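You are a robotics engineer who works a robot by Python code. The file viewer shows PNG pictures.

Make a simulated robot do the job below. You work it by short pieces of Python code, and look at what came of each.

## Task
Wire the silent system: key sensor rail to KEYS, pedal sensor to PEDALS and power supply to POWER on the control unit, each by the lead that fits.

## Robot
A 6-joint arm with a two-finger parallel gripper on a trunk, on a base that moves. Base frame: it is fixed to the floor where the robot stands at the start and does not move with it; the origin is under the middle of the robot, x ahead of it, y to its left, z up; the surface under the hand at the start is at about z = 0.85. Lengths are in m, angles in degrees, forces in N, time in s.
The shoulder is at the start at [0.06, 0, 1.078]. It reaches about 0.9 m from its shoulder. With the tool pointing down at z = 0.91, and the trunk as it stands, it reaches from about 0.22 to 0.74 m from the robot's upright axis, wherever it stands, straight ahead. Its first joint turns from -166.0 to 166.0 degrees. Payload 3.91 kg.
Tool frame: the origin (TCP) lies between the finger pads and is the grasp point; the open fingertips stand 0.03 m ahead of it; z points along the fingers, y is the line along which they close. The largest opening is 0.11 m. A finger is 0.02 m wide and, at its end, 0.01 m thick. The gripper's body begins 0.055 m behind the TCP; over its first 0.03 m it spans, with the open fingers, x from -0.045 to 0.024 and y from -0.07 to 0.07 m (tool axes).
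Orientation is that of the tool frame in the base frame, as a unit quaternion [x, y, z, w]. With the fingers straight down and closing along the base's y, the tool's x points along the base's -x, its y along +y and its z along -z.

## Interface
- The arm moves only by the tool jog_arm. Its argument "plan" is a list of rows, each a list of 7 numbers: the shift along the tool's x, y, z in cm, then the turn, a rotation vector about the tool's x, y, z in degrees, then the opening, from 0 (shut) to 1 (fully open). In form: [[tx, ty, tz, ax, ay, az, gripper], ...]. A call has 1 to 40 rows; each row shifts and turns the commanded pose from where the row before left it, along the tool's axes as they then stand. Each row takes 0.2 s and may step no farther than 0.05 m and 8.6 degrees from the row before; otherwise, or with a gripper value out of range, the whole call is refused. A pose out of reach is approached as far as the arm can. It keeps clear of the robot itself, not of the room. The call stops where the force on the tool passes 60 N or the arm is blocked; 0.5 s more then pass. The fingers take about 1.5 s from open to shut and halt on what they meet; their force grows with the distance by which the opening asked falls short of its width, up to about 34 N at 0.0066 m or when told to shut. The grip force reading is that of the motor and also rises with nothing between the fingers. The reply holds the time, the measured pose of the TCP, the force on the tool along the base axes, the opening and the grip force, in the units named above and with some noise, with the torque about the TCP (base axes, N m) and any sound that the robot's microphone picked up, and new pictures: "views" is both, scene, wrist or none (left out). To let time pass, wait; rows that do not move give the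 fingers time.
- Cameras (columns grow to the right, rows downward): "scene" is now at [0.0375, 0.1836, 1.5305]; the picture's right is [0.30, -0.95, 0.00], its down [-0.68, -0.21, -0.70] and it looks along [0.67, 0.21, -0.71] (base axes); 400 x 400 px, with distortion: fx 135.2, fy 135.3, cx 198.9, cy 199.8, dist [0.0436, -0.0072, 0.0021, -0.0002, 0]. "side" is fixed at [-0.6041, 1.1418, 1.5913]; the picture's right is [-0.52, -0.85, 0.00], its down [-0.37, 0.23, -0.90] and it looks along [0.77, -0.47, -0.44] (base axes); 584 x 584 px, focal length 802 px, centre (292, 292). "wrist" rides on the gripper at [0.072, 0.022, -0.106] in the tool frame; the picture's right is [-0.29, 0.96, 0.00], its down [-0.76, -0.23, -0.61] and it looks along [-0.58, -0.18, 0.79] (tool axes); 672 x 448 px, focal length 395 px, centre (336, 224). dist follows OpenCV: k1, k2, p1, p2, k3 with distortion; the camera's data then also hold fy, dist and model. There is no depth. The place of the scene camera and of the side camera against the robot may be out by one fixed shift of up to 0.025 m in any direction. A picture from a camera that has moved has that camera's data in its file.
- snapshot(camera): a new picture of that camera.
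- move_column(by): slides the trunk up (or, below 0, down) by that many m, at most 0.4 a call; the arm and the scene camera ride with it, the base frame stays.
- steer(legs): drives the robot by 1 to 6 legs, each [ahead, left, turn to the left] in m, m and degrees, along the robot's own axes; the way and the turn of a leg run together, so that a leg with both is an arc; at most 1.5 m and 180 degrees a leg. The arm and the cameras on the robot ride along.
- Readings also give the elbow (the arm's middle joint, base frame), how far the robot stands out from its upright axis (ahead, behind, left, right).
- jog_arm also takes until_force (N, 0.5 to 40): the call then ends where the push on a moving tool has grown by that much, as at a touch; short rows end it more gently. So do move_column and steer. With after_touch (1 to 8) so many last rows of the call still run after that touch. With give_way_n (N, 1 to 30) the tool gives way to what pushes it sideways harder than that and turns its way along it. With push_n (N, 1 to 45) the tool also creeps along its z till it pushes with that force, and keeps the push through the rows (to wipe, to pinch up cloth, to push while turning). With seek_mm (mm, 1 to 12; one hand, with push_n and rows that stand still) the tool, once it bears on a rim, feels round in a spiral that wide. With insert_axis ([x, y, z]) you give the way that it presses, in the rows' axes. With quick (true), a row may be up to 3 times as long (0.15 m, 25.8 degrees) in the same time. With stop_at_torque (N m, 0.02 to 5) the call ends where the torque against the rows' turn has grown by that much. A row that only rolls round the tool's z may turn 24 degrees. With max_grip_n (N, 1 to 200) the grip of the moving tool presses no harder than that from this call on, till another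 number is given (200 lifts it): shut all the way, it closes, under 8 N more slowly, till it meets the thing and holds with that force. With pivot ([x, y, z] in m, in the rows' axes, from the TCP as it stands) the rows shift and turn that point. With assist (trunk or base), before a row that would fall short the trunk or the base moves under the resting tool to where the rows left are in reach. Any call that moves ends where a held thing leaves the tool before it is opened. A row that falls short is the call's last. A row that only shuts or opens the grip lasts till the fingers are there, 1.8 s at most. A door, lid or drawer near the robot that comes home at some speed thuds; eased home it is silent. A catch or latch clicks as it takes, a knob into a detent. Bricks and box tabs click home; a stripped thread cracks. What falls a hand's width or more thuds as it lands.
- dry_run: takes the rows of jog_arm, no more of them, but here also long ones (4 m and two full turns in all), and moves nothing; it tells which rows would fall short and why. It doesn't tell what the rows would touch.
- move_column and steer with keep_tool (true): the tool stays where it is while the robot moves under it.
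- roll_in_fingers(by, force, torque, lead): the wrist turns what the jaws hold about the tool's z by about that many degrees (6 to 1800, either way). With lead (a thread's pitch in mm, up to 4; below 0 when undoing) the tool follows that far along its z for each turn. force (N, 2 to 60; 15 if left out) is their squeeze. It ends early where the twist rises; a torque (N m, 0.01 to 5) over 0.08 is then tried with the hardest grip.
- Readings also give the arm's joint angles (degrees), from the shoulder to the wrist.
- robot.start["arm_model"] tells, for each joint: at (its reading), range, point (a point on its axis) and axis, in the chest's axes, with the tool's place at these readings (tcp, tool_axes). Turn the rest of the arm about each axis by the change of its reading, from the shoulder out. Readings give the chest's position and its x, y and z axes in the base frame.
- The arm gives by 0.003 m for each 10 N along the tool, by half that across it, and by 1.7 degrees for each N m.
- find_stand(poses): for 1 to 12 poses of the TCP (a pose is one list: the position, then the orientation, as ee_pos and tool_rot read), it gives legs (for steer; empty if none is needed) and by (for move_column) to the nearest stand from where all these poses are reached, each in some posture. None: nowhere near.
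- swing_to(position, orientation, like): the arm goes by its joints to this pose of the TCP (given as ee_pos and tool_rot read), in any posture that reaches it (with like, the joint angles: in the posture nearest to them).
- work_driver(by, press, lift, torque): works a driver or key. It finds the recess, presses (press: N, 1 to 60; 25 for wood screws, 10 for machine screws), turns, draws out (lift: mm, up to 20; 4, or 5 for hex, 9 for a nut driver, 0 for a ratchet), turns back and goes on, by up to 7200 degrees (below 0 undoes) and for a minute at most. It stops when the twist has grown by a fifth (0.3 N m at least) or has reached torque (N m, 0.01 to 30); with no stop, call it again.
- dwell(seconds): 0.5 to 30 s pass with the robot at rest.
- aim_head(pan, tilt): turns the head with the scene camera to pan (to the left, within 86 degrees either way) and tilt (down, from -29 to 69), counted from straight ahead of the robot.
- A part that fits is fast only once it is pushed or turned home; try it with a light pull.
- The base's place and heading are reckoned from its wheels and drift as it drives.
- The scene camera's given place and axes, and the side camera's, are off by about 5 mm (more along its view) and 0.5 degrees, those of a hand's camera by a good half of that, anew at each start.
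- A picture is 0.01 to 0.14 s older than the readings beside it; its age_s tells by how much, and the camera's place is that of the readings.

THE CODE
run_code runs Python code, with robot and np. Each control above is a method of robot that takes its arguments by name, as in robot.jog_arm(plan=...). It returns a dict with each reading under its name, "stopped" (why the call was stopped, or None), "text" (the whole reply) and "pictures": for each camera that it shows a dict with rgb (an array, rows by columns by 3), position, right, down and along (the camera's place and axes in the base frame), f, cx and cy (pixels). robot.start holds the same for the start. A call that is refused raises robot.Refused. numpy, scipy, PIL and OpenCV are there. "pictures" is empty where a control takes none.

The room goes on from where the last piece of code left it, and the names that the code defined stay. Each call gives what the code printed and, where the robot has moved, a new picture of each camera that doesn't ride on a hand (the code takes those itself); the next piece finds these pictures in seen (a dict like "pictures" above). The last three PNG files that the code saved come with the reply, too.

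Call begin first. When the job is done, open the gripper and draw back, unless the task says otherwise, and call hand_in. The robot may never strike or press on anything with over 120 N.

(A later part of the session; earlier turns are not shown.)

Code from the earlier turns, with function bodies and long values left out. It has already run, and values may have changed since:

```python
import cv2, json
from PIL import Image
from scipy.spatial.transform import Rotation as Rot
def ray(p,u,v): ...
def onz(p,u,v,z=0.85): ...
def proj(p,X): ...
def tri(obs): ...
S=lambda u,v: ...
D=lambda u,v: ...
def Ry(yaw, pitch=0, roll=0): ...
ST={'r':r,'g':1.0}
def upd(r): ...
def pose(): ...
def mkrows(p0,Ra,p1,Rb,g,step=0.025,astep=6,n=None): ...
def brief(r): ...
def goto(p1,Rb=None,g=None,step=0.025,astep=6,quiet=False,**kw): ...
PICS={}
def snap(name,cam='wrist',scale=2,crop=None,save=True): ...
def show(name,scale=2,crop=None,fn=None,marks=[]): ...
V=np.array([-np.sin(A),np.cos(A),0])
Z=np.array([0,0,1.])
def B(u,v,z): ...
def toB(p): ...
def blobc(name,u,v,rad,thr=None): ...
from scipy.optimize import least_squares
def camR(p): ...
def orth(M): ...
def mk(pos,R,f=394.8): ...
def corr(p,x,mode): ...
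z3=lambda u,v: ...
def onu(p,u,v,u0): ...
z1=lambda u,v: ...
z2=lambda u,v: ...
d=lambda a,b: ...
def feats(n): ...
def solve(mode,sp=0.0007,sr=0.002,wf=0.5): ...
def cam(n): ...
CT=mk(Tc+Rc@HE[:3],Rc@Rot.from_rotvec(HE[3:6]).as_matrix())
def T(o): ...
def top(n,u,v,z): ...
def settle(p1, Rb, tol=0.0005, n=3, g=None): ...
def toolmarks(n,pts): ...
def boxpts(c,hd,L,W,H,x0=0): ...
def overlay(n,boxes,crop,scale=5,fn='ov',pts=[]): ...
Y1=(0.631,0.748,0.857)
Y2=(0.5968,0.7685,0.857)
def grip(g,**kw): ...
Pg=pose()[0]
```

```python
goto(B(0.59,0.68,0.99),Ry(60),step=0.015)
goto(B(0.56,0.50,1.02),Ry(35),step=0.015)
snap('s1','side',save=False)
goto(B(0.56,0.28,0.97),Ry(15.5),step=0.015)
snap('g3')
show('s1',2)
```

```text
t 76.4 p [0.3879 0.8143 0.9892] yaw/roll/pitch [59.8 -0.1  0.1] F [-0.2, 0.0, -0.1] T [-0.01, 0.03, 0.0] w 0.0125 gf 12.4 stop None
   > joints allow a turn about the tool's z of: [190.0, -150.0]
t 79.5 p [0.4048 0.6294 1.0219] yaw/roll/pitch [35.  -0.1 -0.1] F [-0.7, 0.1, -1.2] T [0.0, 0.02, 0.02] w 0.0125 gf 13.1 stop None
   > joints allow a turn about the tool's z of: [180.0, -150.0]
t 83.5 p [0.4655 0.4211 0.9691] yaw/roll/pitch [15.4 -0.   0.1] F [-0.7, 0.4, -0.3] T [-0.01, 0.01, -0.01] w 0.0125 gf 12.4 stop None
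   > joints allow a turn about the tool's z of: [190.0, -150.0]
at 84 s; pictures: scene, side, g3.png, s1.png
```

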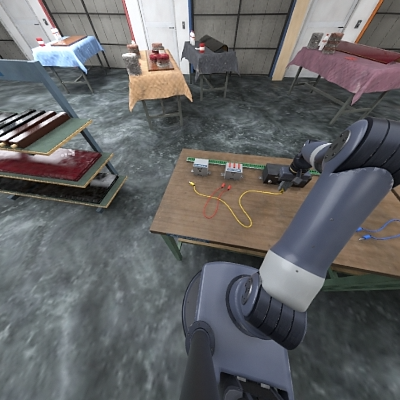

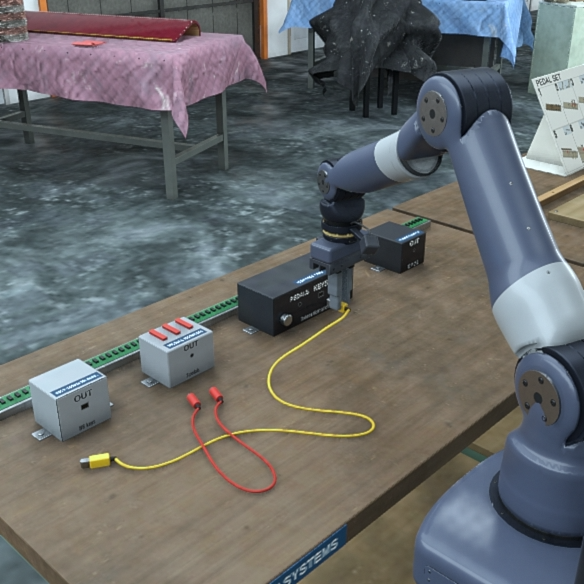

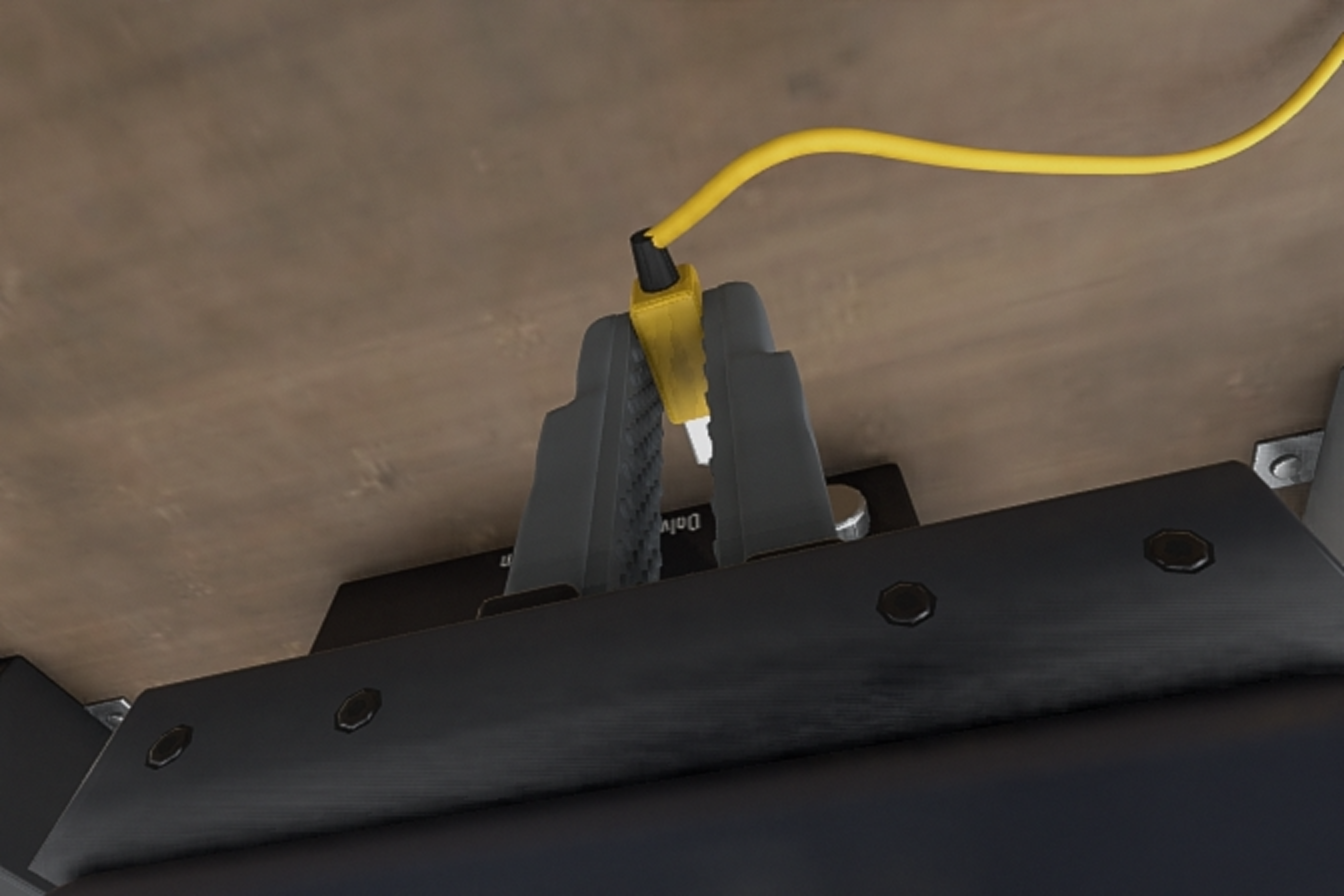

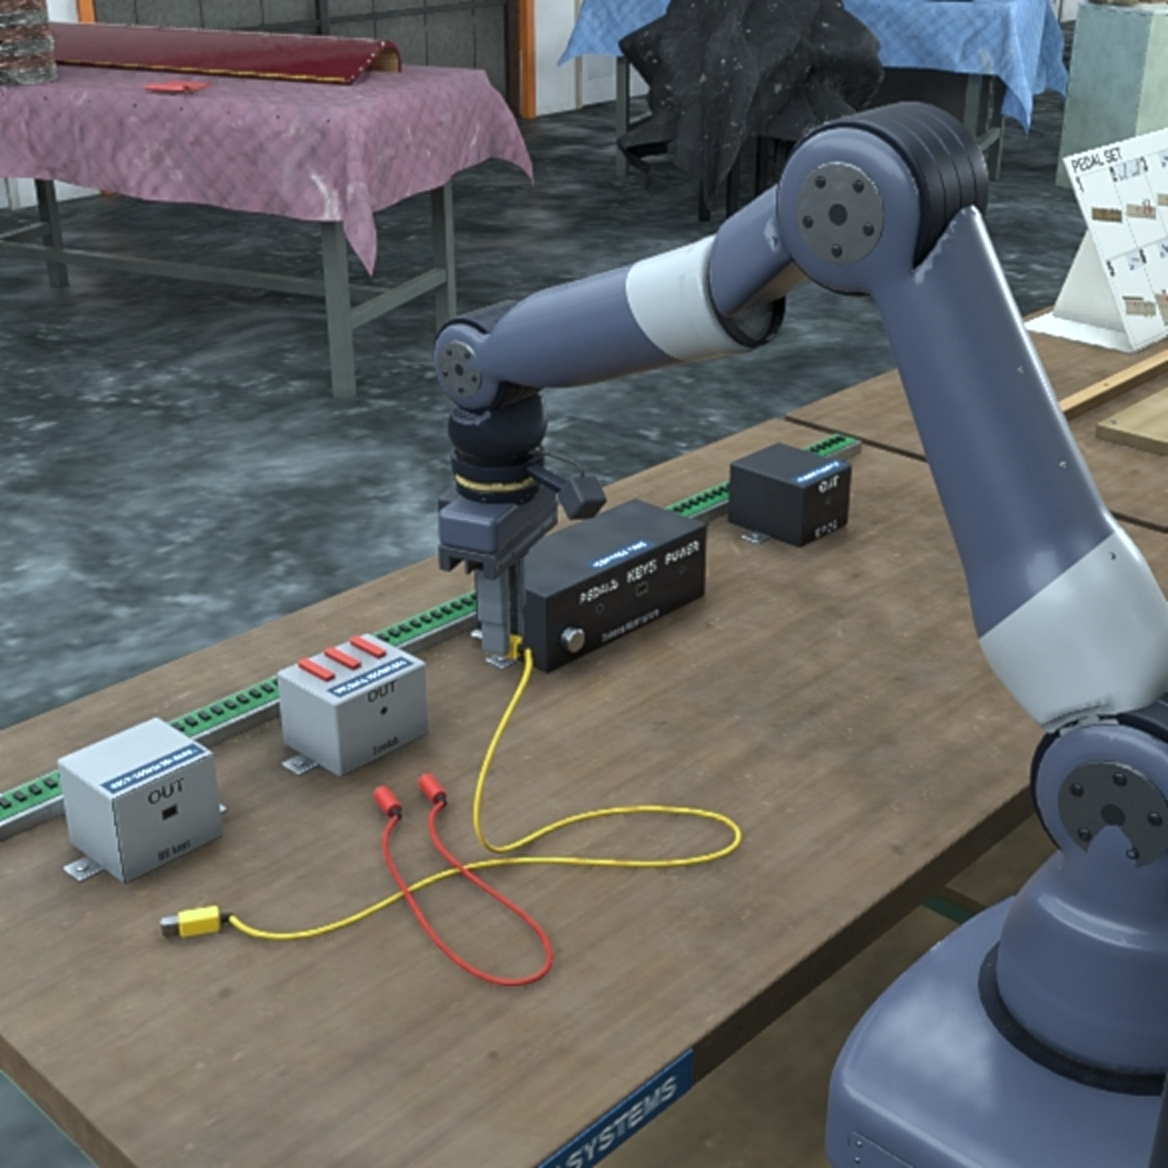

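```python
for uv in [(1245/2,462/2),(145/2,690/2),(30/2,870/2)]:
    o,d=ray(CT,*uv); print(o+d*(-0.055-o[2])/d[2], o+d*(0.024-o[0])/d[0])
TH=52
Rr=Ry(15.5,0,TH)
tipc=np.array([0,0,0.03])
Pt=B(0.56,0.27,0.90)-Rr@tipc
p0,Ra=pose()
print(robot.dry_run(plan=mkrows(p0,Ra,Pt,Rr,0)+mkrows(Pt,Rr,Pt-0.04*Z,Rr,0))['text'])
```

```text
[ 0.0233  0.0532 -0.055 ] [ 0.024   0.0528 -0.0557]
[ 0.0233 -0.0523 -0.055 ] [ 0.024  -0.0513 -0.0556]
[-0.0058 -0.0943 -0.055 ] [ 0.024  -0.0516 -0.0735]
every row is in reach
at 84 s; pictures: scene, side
```

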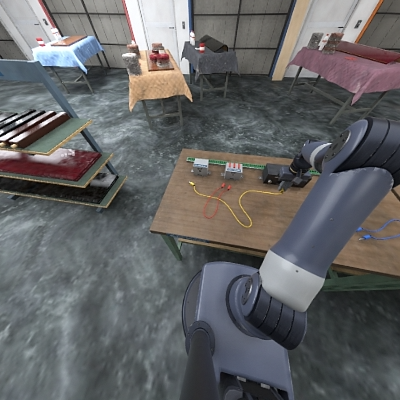

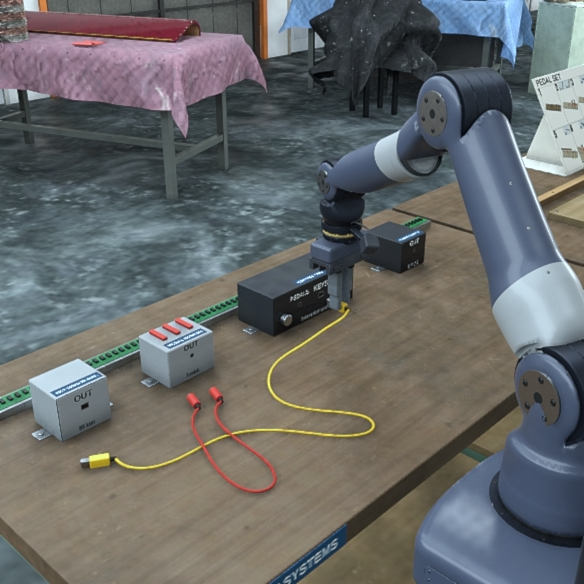

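```python
TH=38
Rr=Ry(15.5,0,TH)
goto(B(0.56,0.27,0.885)-Rr@tipc,Rr,step=0.015,astep=5)
goto(B(0.56,0.27,0.868)-Rr@tipc,Rr,step=0.006)
r=goto(B(0.56,0.27,0.855)-Rr@tipc,Rr,step=0.001,until_force=2.5)
r=upd(robot.dwell(seconds=0.6));brief(r)
P,R=pose();print('tip centre',toB(P+R@tipc))
snap('t1',scale=4,crop=(230,60,450,280))
snap('s2','side',scale=5,crop=(260,240,460,380))
```

```text
t 85.6 p [0.4733 0.3915 0.9079] yaw/roll/pitch [15.8 38.3  0.4] F [-0.7, -0.5, -0.3] T [0.02, -0.03, -0.04] w 0.0125 gf 12.8 stop None
   > joints allow a turn about the tool's z of: [210.0, -130.0]
t 86.4 p [0.472  0.3924 0.8912] yaw/roll/pitch [15.4 38.1 -0.4] F [-1.0, 0.2, -0.4] T [0.0, 0.05, 0.0] w 0.0125 gf 12.8 stop None
   > joints allow a turn about the tool's z of: [210.0, -130.0]
t 89.2 p [0.4725 0.392  0.8833] yaw/roll/pitch [15.3 37.7 -0.4] F [-0.4, 0.3, 0.0] T [0.0, 0.01, 0.04] w 0.0122 gf 13.1 stop stopped in row 11: the force on the tool changed by as much as was asked; the commanded pose now lies on the row's line, as far along as the tool got
   > joints allow a turn about the tool's z of: [210.0, -130.0]
   > stopped in row 11: the force on the tool changed by as much as was asked; the commanded pose now lies on the row's line, as far along as the tool got
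t 89.8 p [0.4721 0.3924 0.8834] yaw/roll/pitch [15.3 37.7 -0.4] F [0.9, 0.4, 0.6] T [-0.01, -0.02, 0.03] w 0.0122 gf 12.9 stop None
   > mean force: [0.37, -0.04, -0.09]
tip centre [0.5597 0.2703 0.8597]
at 90 s; pictures: scene, side, t1.png, s2.png
```

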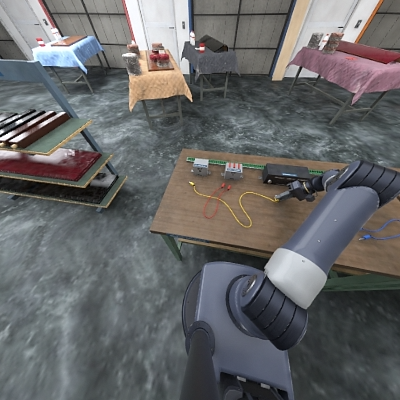

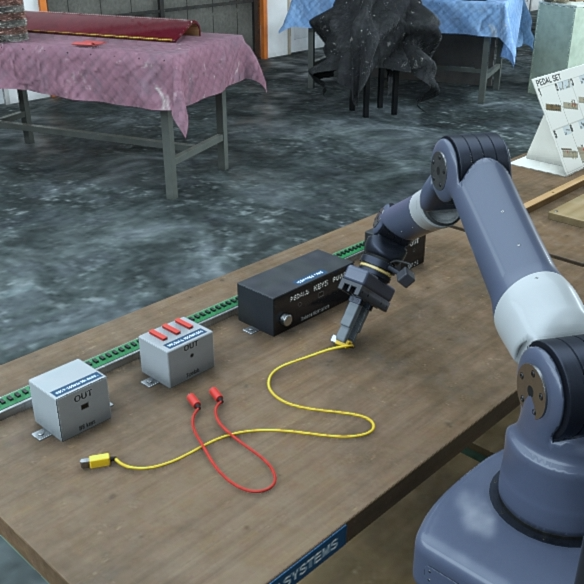

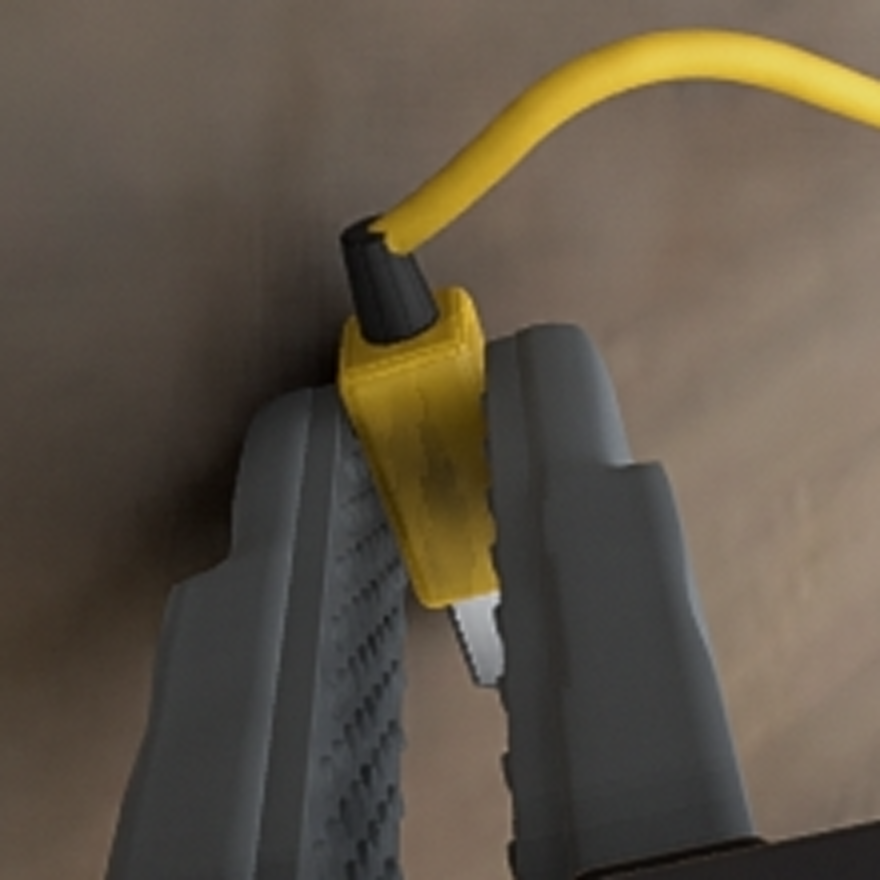

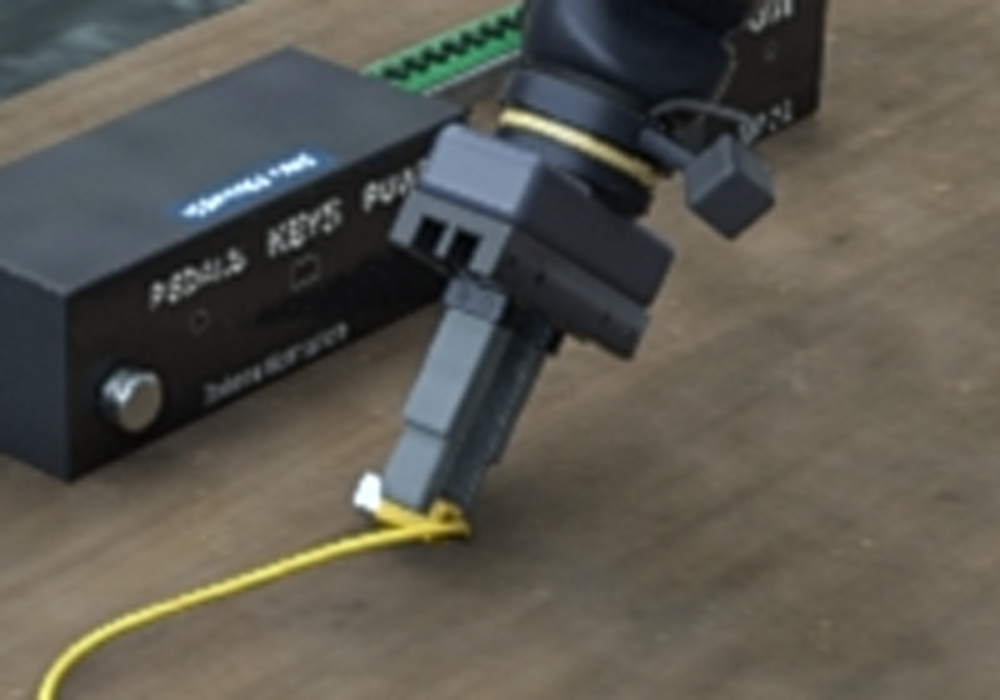

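```python
P,R=pose()
g=0.0156/0.11; ST['g']=g
def wrow(d,R,g): return [*map(float,R.T@d*100),0,0,0,float(g)]
rows=[wrow(0.0008*Z-0.001*V,R,g),wrow(-0.001*V,R,g)]+[wrow(-0.002*V+0.0002*Z,R,g)]*2
r=upd(robot.jog_arm(plan=rows));brief(r)
snap('t2',scale=4,crop=(230,60,450,280))
r=upd(robot.jog_arm(plan=[wrow(-0.002*V,R,g)]*4));brief(r)
snap('t3',scale=4,crop=(230,60,450,280))
```

```text
t 90.8 p [0.473  0.3847 0.8854] yaw/roll/pitch [15.4 37.9 -0.4] F [-0.1, 0.0, 1.1] T [0.05, 0.06, 0.01] w 0.0157 gf 2.0 stop None
   > joints allow a turn about the tool's z of: [210.0, -130.0]
t 91.9 p [0.4767 0.3763 0.8847] yaw/roll/pitch [15.4 37.7 -0.3] F [0.6, 0.7, -0.6] T [0.03, 0.02, 0.0] w 0.0152 gf 0.2 stop None
   > joints allow a turn about the tool's z of: [210.0, -120.0]
at 92 s; pictures: scene, side, t2.png, t3.png
```

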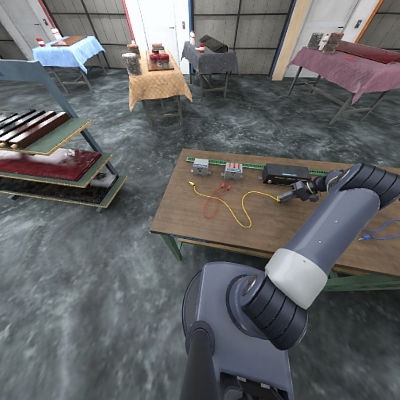

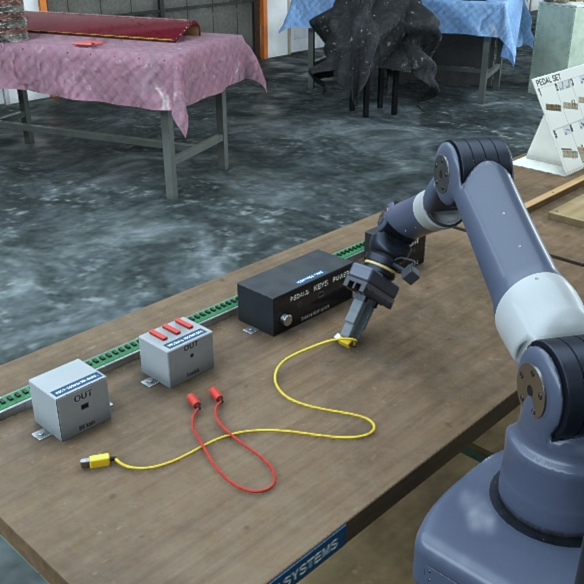

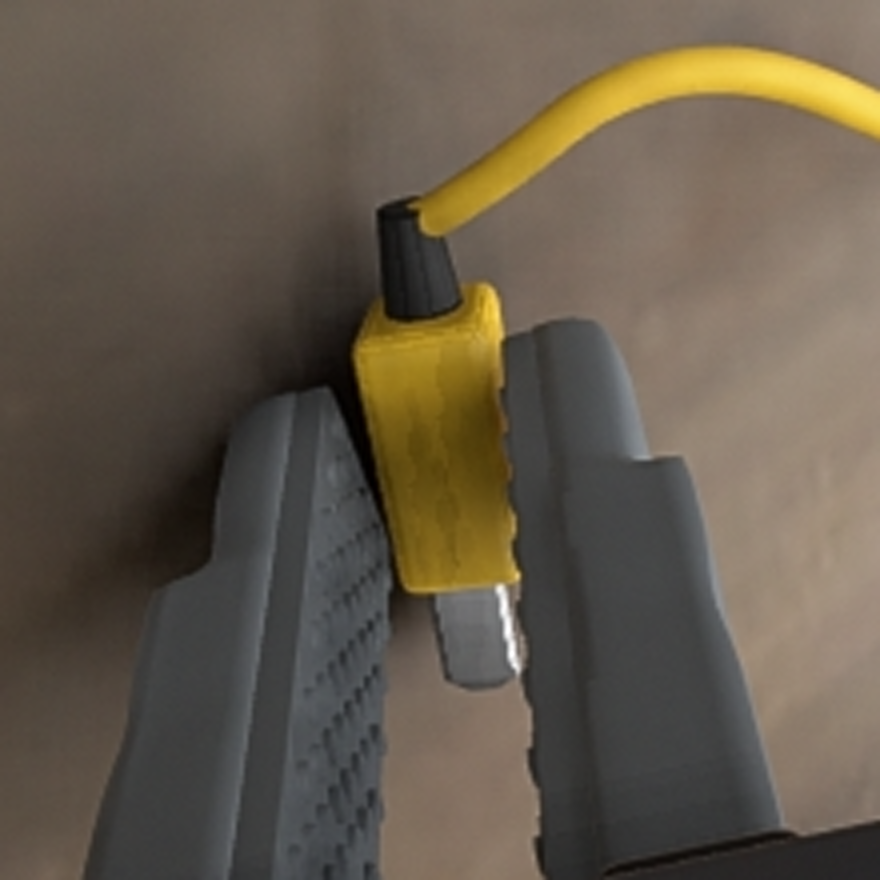

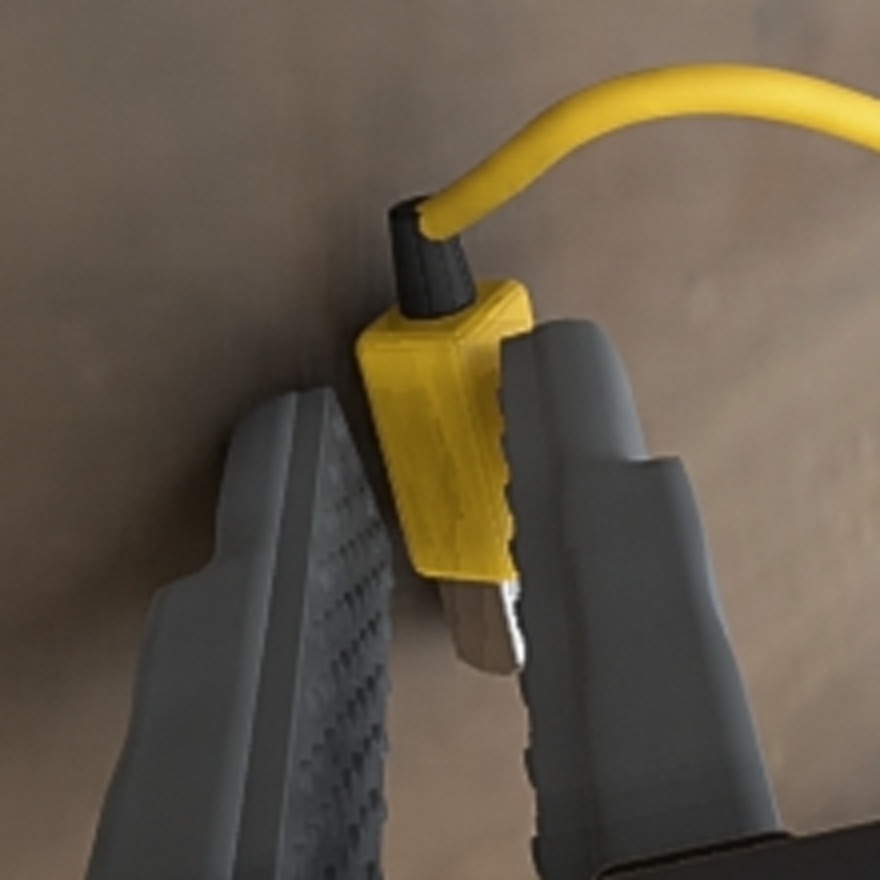

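```python
P,R=pose()
r=upd(robot.jog_arm(plan=[wrow(-0.002*V-0.0004*Z,R,g)]*3));brief(r)
snap('t4',scale=4,crop=(230,60,450,280))
r=upd(robot.jog_arm(plan=[wrow(-0.002*V,R,g)]*3));brief(r)
snap('t5',scale=4,crop=(230,60,450,280))
```

```text
t 92.9 p [0.4775 0.3723 0.8843] yaw/roll/pitch [15.4 37.9 -0.6] F [-0.5, 3.7, 2.4] T [0.13, 0.05, 0.02] w 0.0149 gf 0.0 stop None
   > joints allow a turn about the tool's z of: [210.0, -120.0]
t 93.9 p [0.4779 0.3674 0.8846] yaw/roll/pitch [15.4 37.9 -0.4] F [-0.9, 3.3, 3.4] T [0.11, -0.01, 0.0] w 0.0149 gf 0.0 stop None
   > joints allow a turn about the tool's z of: [210.0, -120.0]
at 94 s; pictures: scene, side, t4.png, t5.png
```

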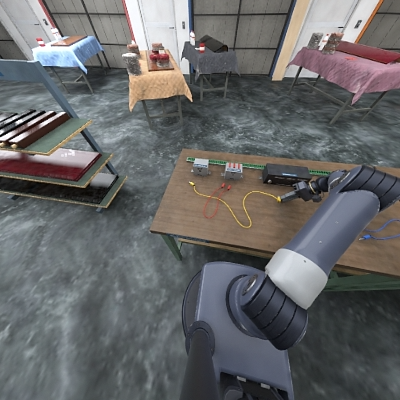

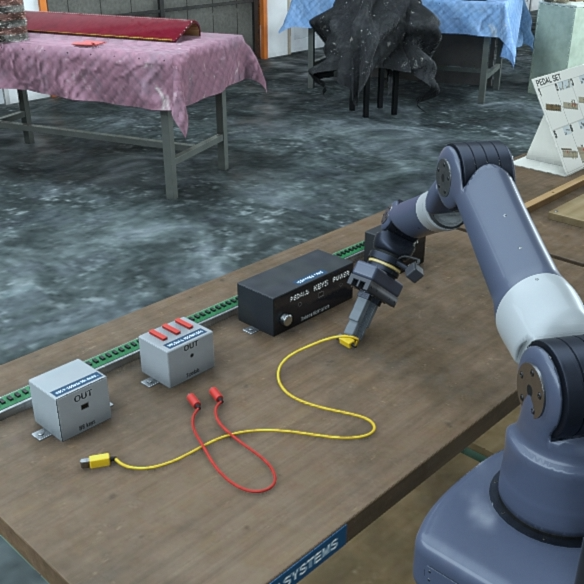

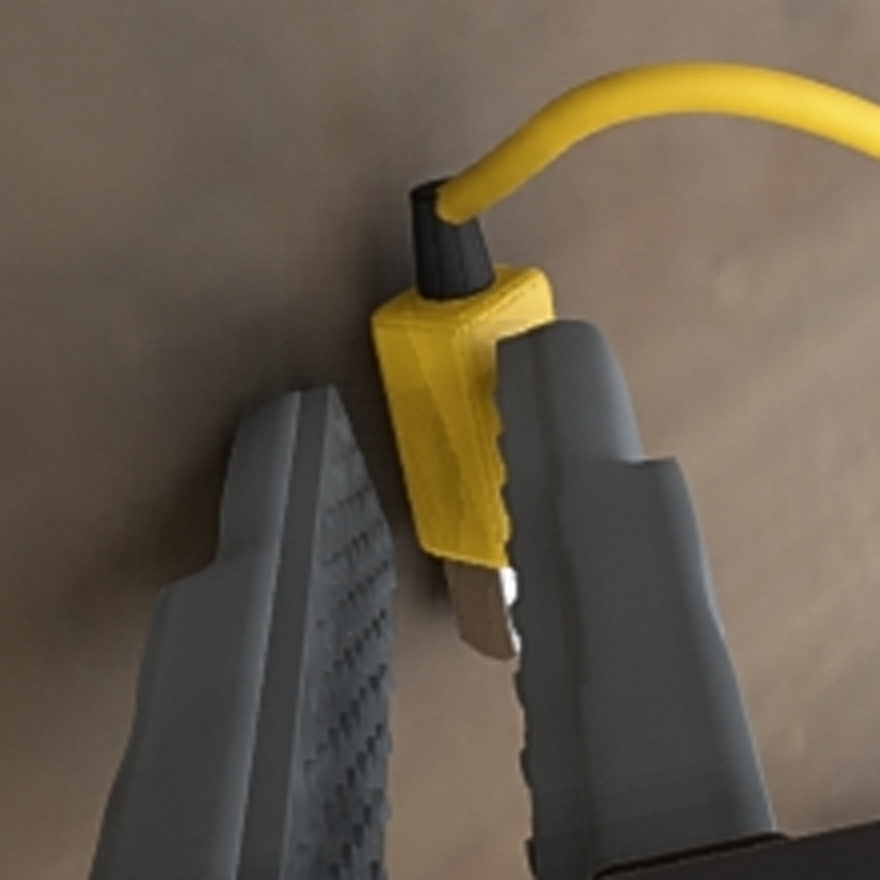

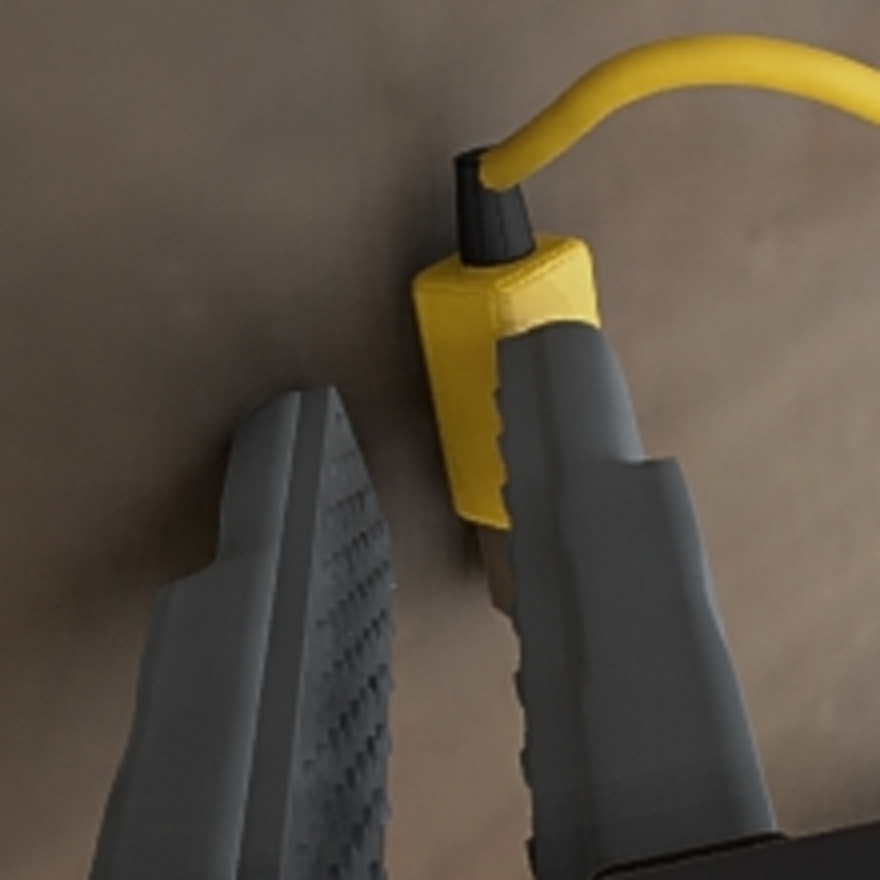

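```python
P,R=pose()
r=upd(robot.jog_arm(plan=[wrow(-0.002*V+0.0005*Z,R,g)]*2+[wrow(-0.001*V+0.001*Z,R,g)]*4));brief(r)
snap('t6',scale=4,crop=(230,60,450,280))
goto(pose()[0]+0.03*Z,step=0.006)
goto(B(0.558,0.255,0.93),Ry(15.5),g=0.3,step=0.015)
r=upd(robot.dwell(seconds=1))
snap('t7',scale=4,crop=(230,40,450,260))
```

```text
t 95.5 p [0.4813 0.358  0.8882] yaw/roll/pitch [15.6 37.7 -0.3] F [-0.1, 0.7, 0.2] T [0.0, -0.03, -0.01] w 0.015 gf 0.1 stop None
   > joints allow a turn about the tool's z of: [210.0, -130.0]
t 96.9 p [0.4806 0.3579 0.9194] yaw/roll/pitch [15.4 37.6 -0.3] F [-0.4, 0.9, 0.6] T [-0.04, -0.02, -0.01] w 0.015 gf 0.0 stop None
   > joints allow a turn about the tool's z of: [210.0, -130.0]
t 98.7 p [0.4704 0.3971 0.9306] yaw/roll/pitch [15.5  0.2  0.1] F [0.6, -0.5, -0.2] T [0.02, 0.0, -0.01] w 0.0329 gf 0.2 stop None
   > joints allow a turn about the tool's z of: [190.0, -150.0]
at 100 s; pictures: scene, side, t6.png, t7.png
```

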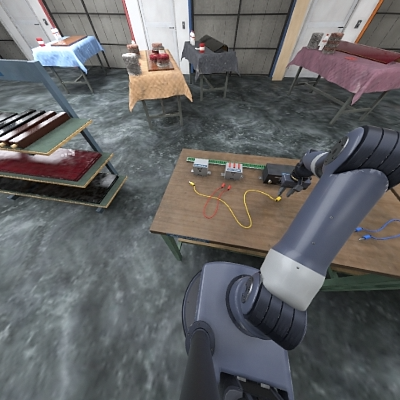

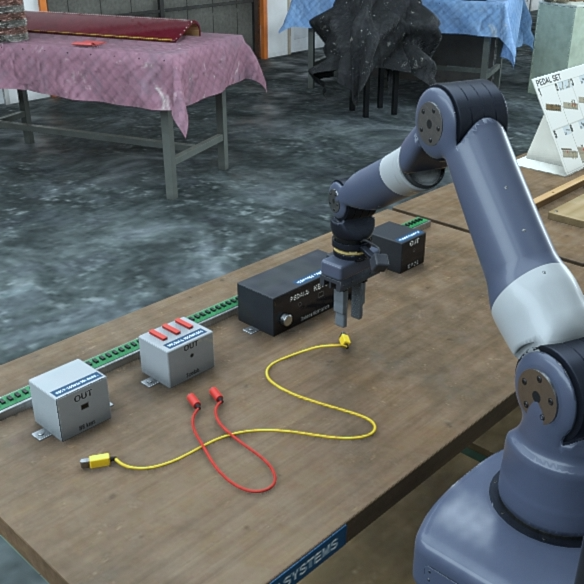

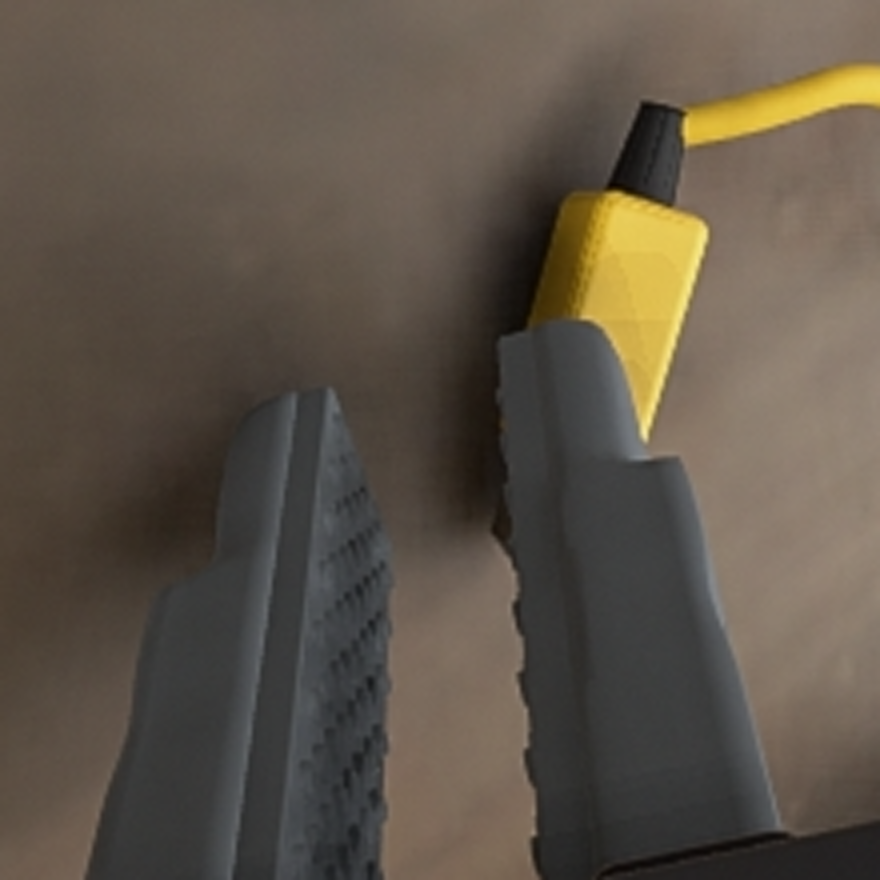

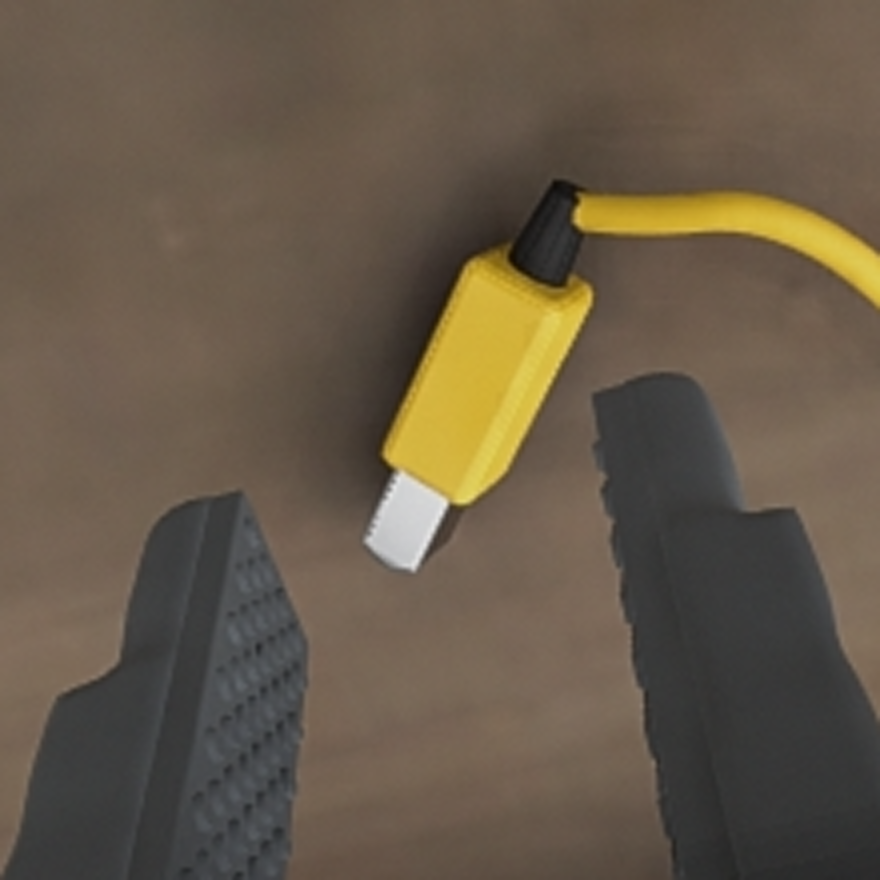

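```python
goto(B(0.56,0.265,0.915),Ry(-20),step=0.015); upd(robot.dwell(seconds=0.5))
snap('t8',scale=4,crop=(230,40,450,260))
goto(B(0.56,0.265,0.92),Ry(70,15),step=0.015,astep=8); upd(robot.dwell(seconds=0.5))
snap('t9',scale=4,crop=(230,0,450,220))
snap('s3','side',scale=6,crop=(240,290,400,450))
```

```text
t 101.3 p [0.4681 0.4029 0.9142] yaw/roll/pitch [-20.5   0.    0.1] F [0.5, 0.2, 0.4] T [0.0, -0.01, -0.02] w 0.0329 gf 0.1 stop None
   > joints allow a turn about the tool's z of: [150.0, -180.0]
t 104.7 p [0.4695 0.4065 0.921 ] yaw/roll/pitch [70.  -0.  14.7] F [0.0, -0.6, -1.0] T [0.03, -0.01, -0.02] w 0.0329 gf 0.1 stop None
   > joints allow a turn about the tool's z of: [260.0, -80.0]
at 105 s; pictures: scene, side, t8.png, t9.png, s3.png
```

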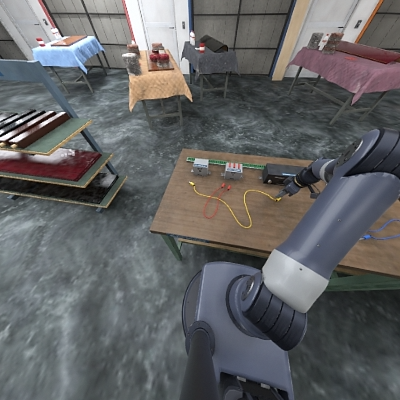

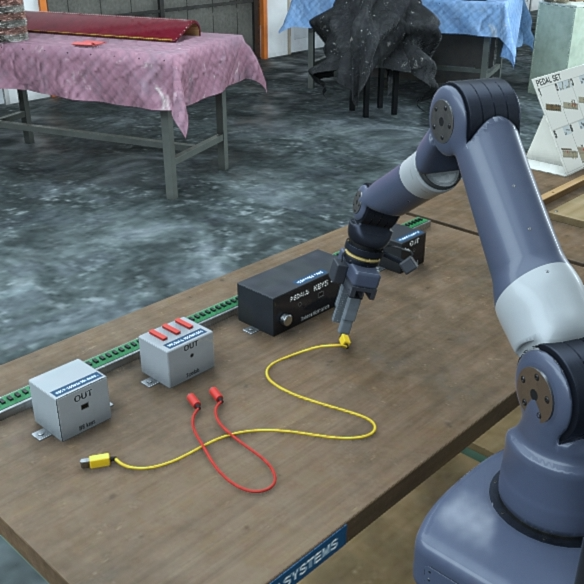

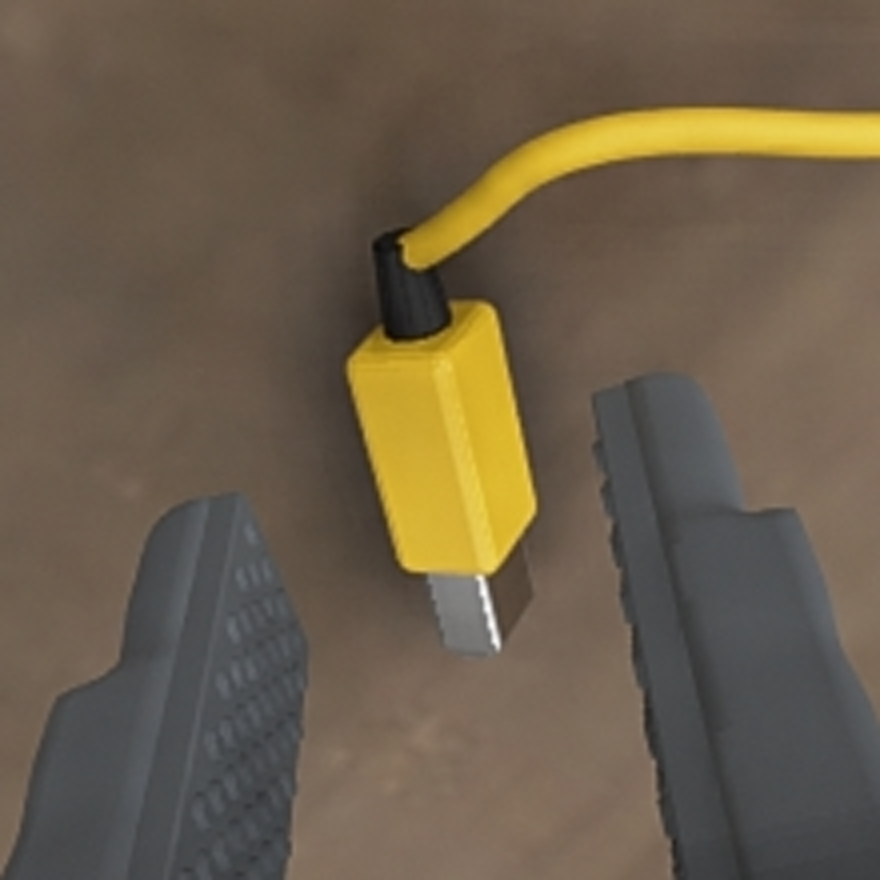

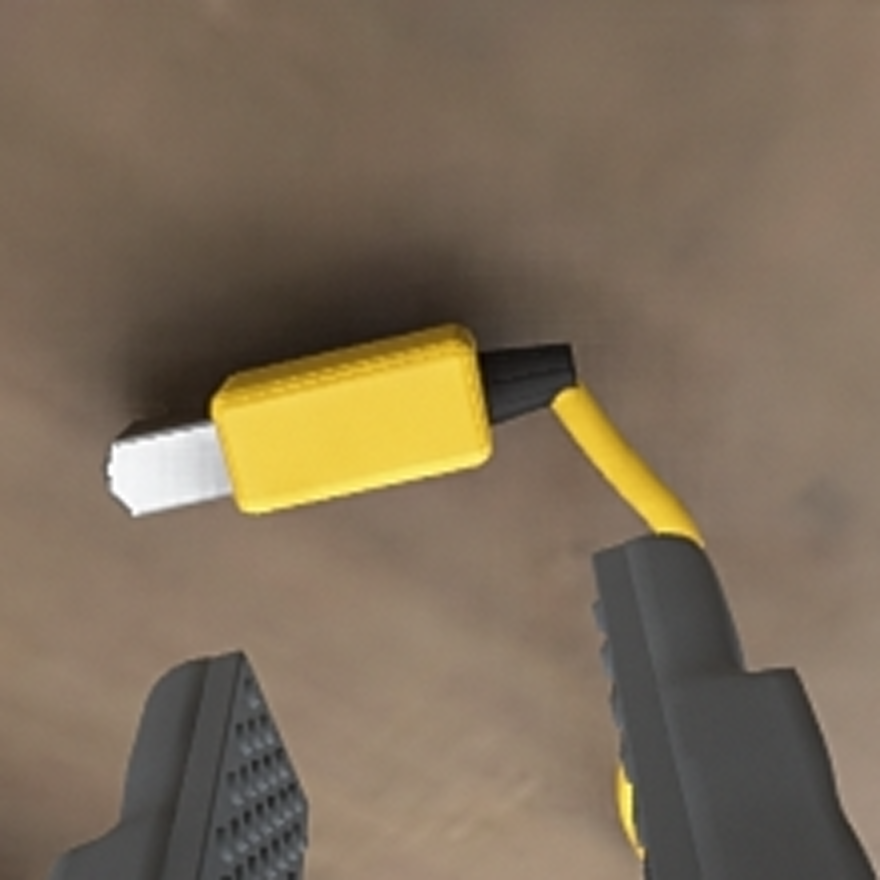

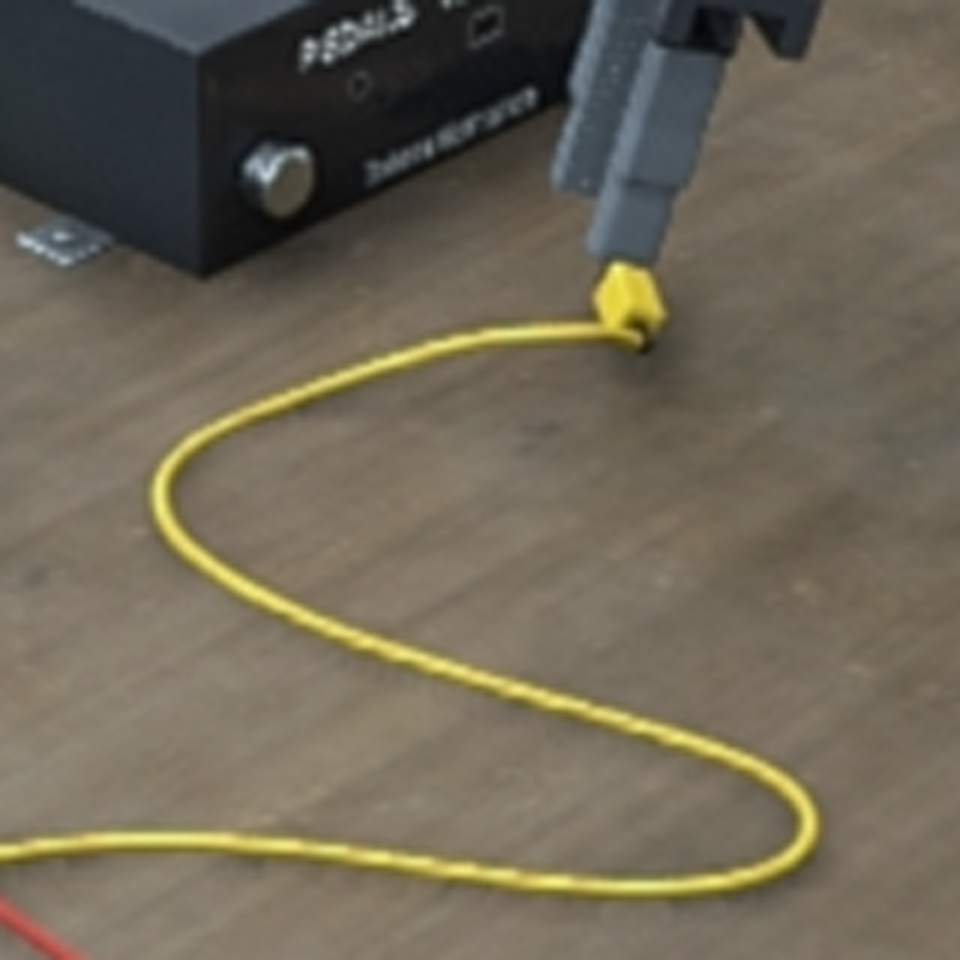

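```python
def f4(x0,y0,s=4): return lambda u,v:(x0+u/s,y0+v/s)
a=f4(230,40);b=f4(230,0)
ob={'rr':[('t8',a(348,365)),('t9',b(472,345)),('t7',a(468,262))],'rl':[('t8',a(445,362)),('t9',b(490,460)),('t7',a(552,315))],
'fl':[('t8',a(487,575)),('t9',b(245,515)),('t7',a(462,503))],'fr':[('t8',a(405,572)),('t9',b(213,405)),('t7',a(384,455))],
'tl':[('t8',a(503,648)),('t9',b(135,516)),('t7',a(415,571))],'tr':[('t8',a(443,642)),('t9',b(113,441)),('t7',a(363,540))],
'rel':[('t8',a(392,242)),('t9',b(575,365)),('t7',a(570,190))],'rb':[('t8',a(492,305)),('t7',a(592,288))],'fb':[('t8',a(538,508)),('t7',a(507,470))]}
Q={}
for k,o in ob.items():
    Q[k],e=T([(n,*c) for n,c in o]);print(k,Q[k],e)
MOD={'rr':(-12.5,-6,6),'rl':(-12.5,6,6),'fl':(12.5,6,6),'fr':(12.5,-6,6),'tl':(23,3.85,5.75),'tr':(23,-3.85,5.75),'rel':(-24,0,0),'rb':(-12.5,6,-6),'fb':(12.5,6,-6)}
def fitplug(ob,MOD,x0,camf=cam,shifts=True):
    ns=sorted({n for o in ob.values() for n,c in o})
    def res(x):
        R=Rot.from_euler('ZYX',x[3:6],degrees=True).as_matrix();o=[]
        for k,l in ob.items():
            for n,c in l: i=ns.index(n); o+=list(proj(camf(n),x[:3]+x[6+3*i:9+3*i]+R@np.array(MOD[k])/1000)-c)
        return np.r_[o,x[6:]/0.0006]
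    s=least_squares(res,np.r_[x0,np.zeros(3*len(ns))],x_scale=[.001]*3+[1]*3+[.001]*3*len(ns))
    print('centre',toB(s.x[:3]),'yaw,pitch(down),roll',s.x[3:6],'rms',np.sqrt(np.mean(s.fun**2)))
    return s.x[:3],s.x[3:6]
c1,e1=fitplug(ob,MOD,np.r_[B(.56,.26,.86),-20,0,35])
```

```text
rr [0.5474 0.2633 0.8631] [0.0007, 0.0006, 0.0003]
rl [0.5544 0.2711 0.8674] [0.0005, 0.0004, 0.0005]
fl [0.5739 0.2544 0.8681] [0.0003, 0.0001, 0.0002]
fr [0.5679 0.2465 0.8626] [0.0006, 0.0002, 0.0004]
tl [0.5829 0.2461 0.8651] [0.0004, 0.0004, 0.0002]
tr [0.5783 0.2407 0.8618] [0.0002, 0.0004, 0.0003]
rel [0.5444 0.2757 0.8589] [0.0003, 0.0002, 0.0001]
rb [0.5583 0.2754 0.8543] [0.0003, 0.0003]
fb [0.5779 0.2596 0.8557] [0.0004, 0.0004]
centre [0.5618 0.2608 0.8618] yaw,pitch(down),roll [-23.8186  -0.4297  24.8733] rms 1.1784488743148949
at 105 s; pictures: none, as the robot has not moved
```

```python
for c in [(394,272),(1128,52),(1226,312)]:
    print('ctl corner',toB(onu(cam('c3'),c[0]/2,c[1]/2,0.6756)))
print(toB(onu(cam('c1'),500/2,572/2,0.6756)))
hd=-23.8; ex=np.array([np.cos(np.radians(hd)),np.sin(np.radians(hd)),0])
cen=B(0.5622,0.2608,0.8598)-0.003*ex
Rg=Ry(hd,0,-15)
g=0.027/0.11
goto(pose()[0]+0.02*Z,g=g,quiet=True)
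goto(cen-Rg@np.array([0,0,0.055]),Rg,astep=8,quiet=True)
settle(cen-Rg@np.array([0,0,0.045]),Rg,tol=0.0008,n=2)
snap('d1',save=False)
r=goto(cen-Rg@np.array([0,0,0.022]),Rg,step=0.002,until_force=2.5)
r=upd(robot.dwell(seconds=0.6));brief(r)
P,R=pose();print('plug centre in tool',R.T@(cen-P))
snap('d2',scale=4,crop=(230,60,450,280))
```

```text
ctl corner [0.6756 0.1025 0.8533]
ctl corner [0.6756 0.3238 0.8547]
ctl corner [0.6756 0.3233 0.9311]
[0.6756 0.1011 0.9304]
at [0.5677 0.2711 0.9024] err mm [ 0.4 -0.7 -0.9] ang [-0.41 -0.11  0.2 ] F [0.5, 0.5, -0.4] w 0.0264
t 114.5 p [0.4722 0.4084 0.8847] yaw/roll/pitch [-23.6 -14.8  -0.2] F [0.2, 0.4, 0.3] T [0.01, 0.02, 0.0] w 0.0264 gf 0.1 stop stopped in row 12: the force on the tool changed by as much as was asked; the commanded pose now lies on the row's line, as far along as the tool got
   > joints allow a turn about the tool's z of: [140.0, -200.0]
   > stopped in row 12: the force on the tool changed by as much as was asked; the commanded pose now lies on the row's line, as far along as the tool got
t 115.1 p [0.4723 0.4084 0.8848] yaw/roll/pitch [-23.6 -14.8  -0.2] F [0.4, -0.1, 0.6] T [0.0, -0.02, -0.01] w 0.0264 gf 0.0 stop None
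   > mean force: [0.13, -0.33, 0.42]
plug centre in tool [0.0004 0.0003 0.0258]
at 115 s; pictures: scene, side, d2.png
```

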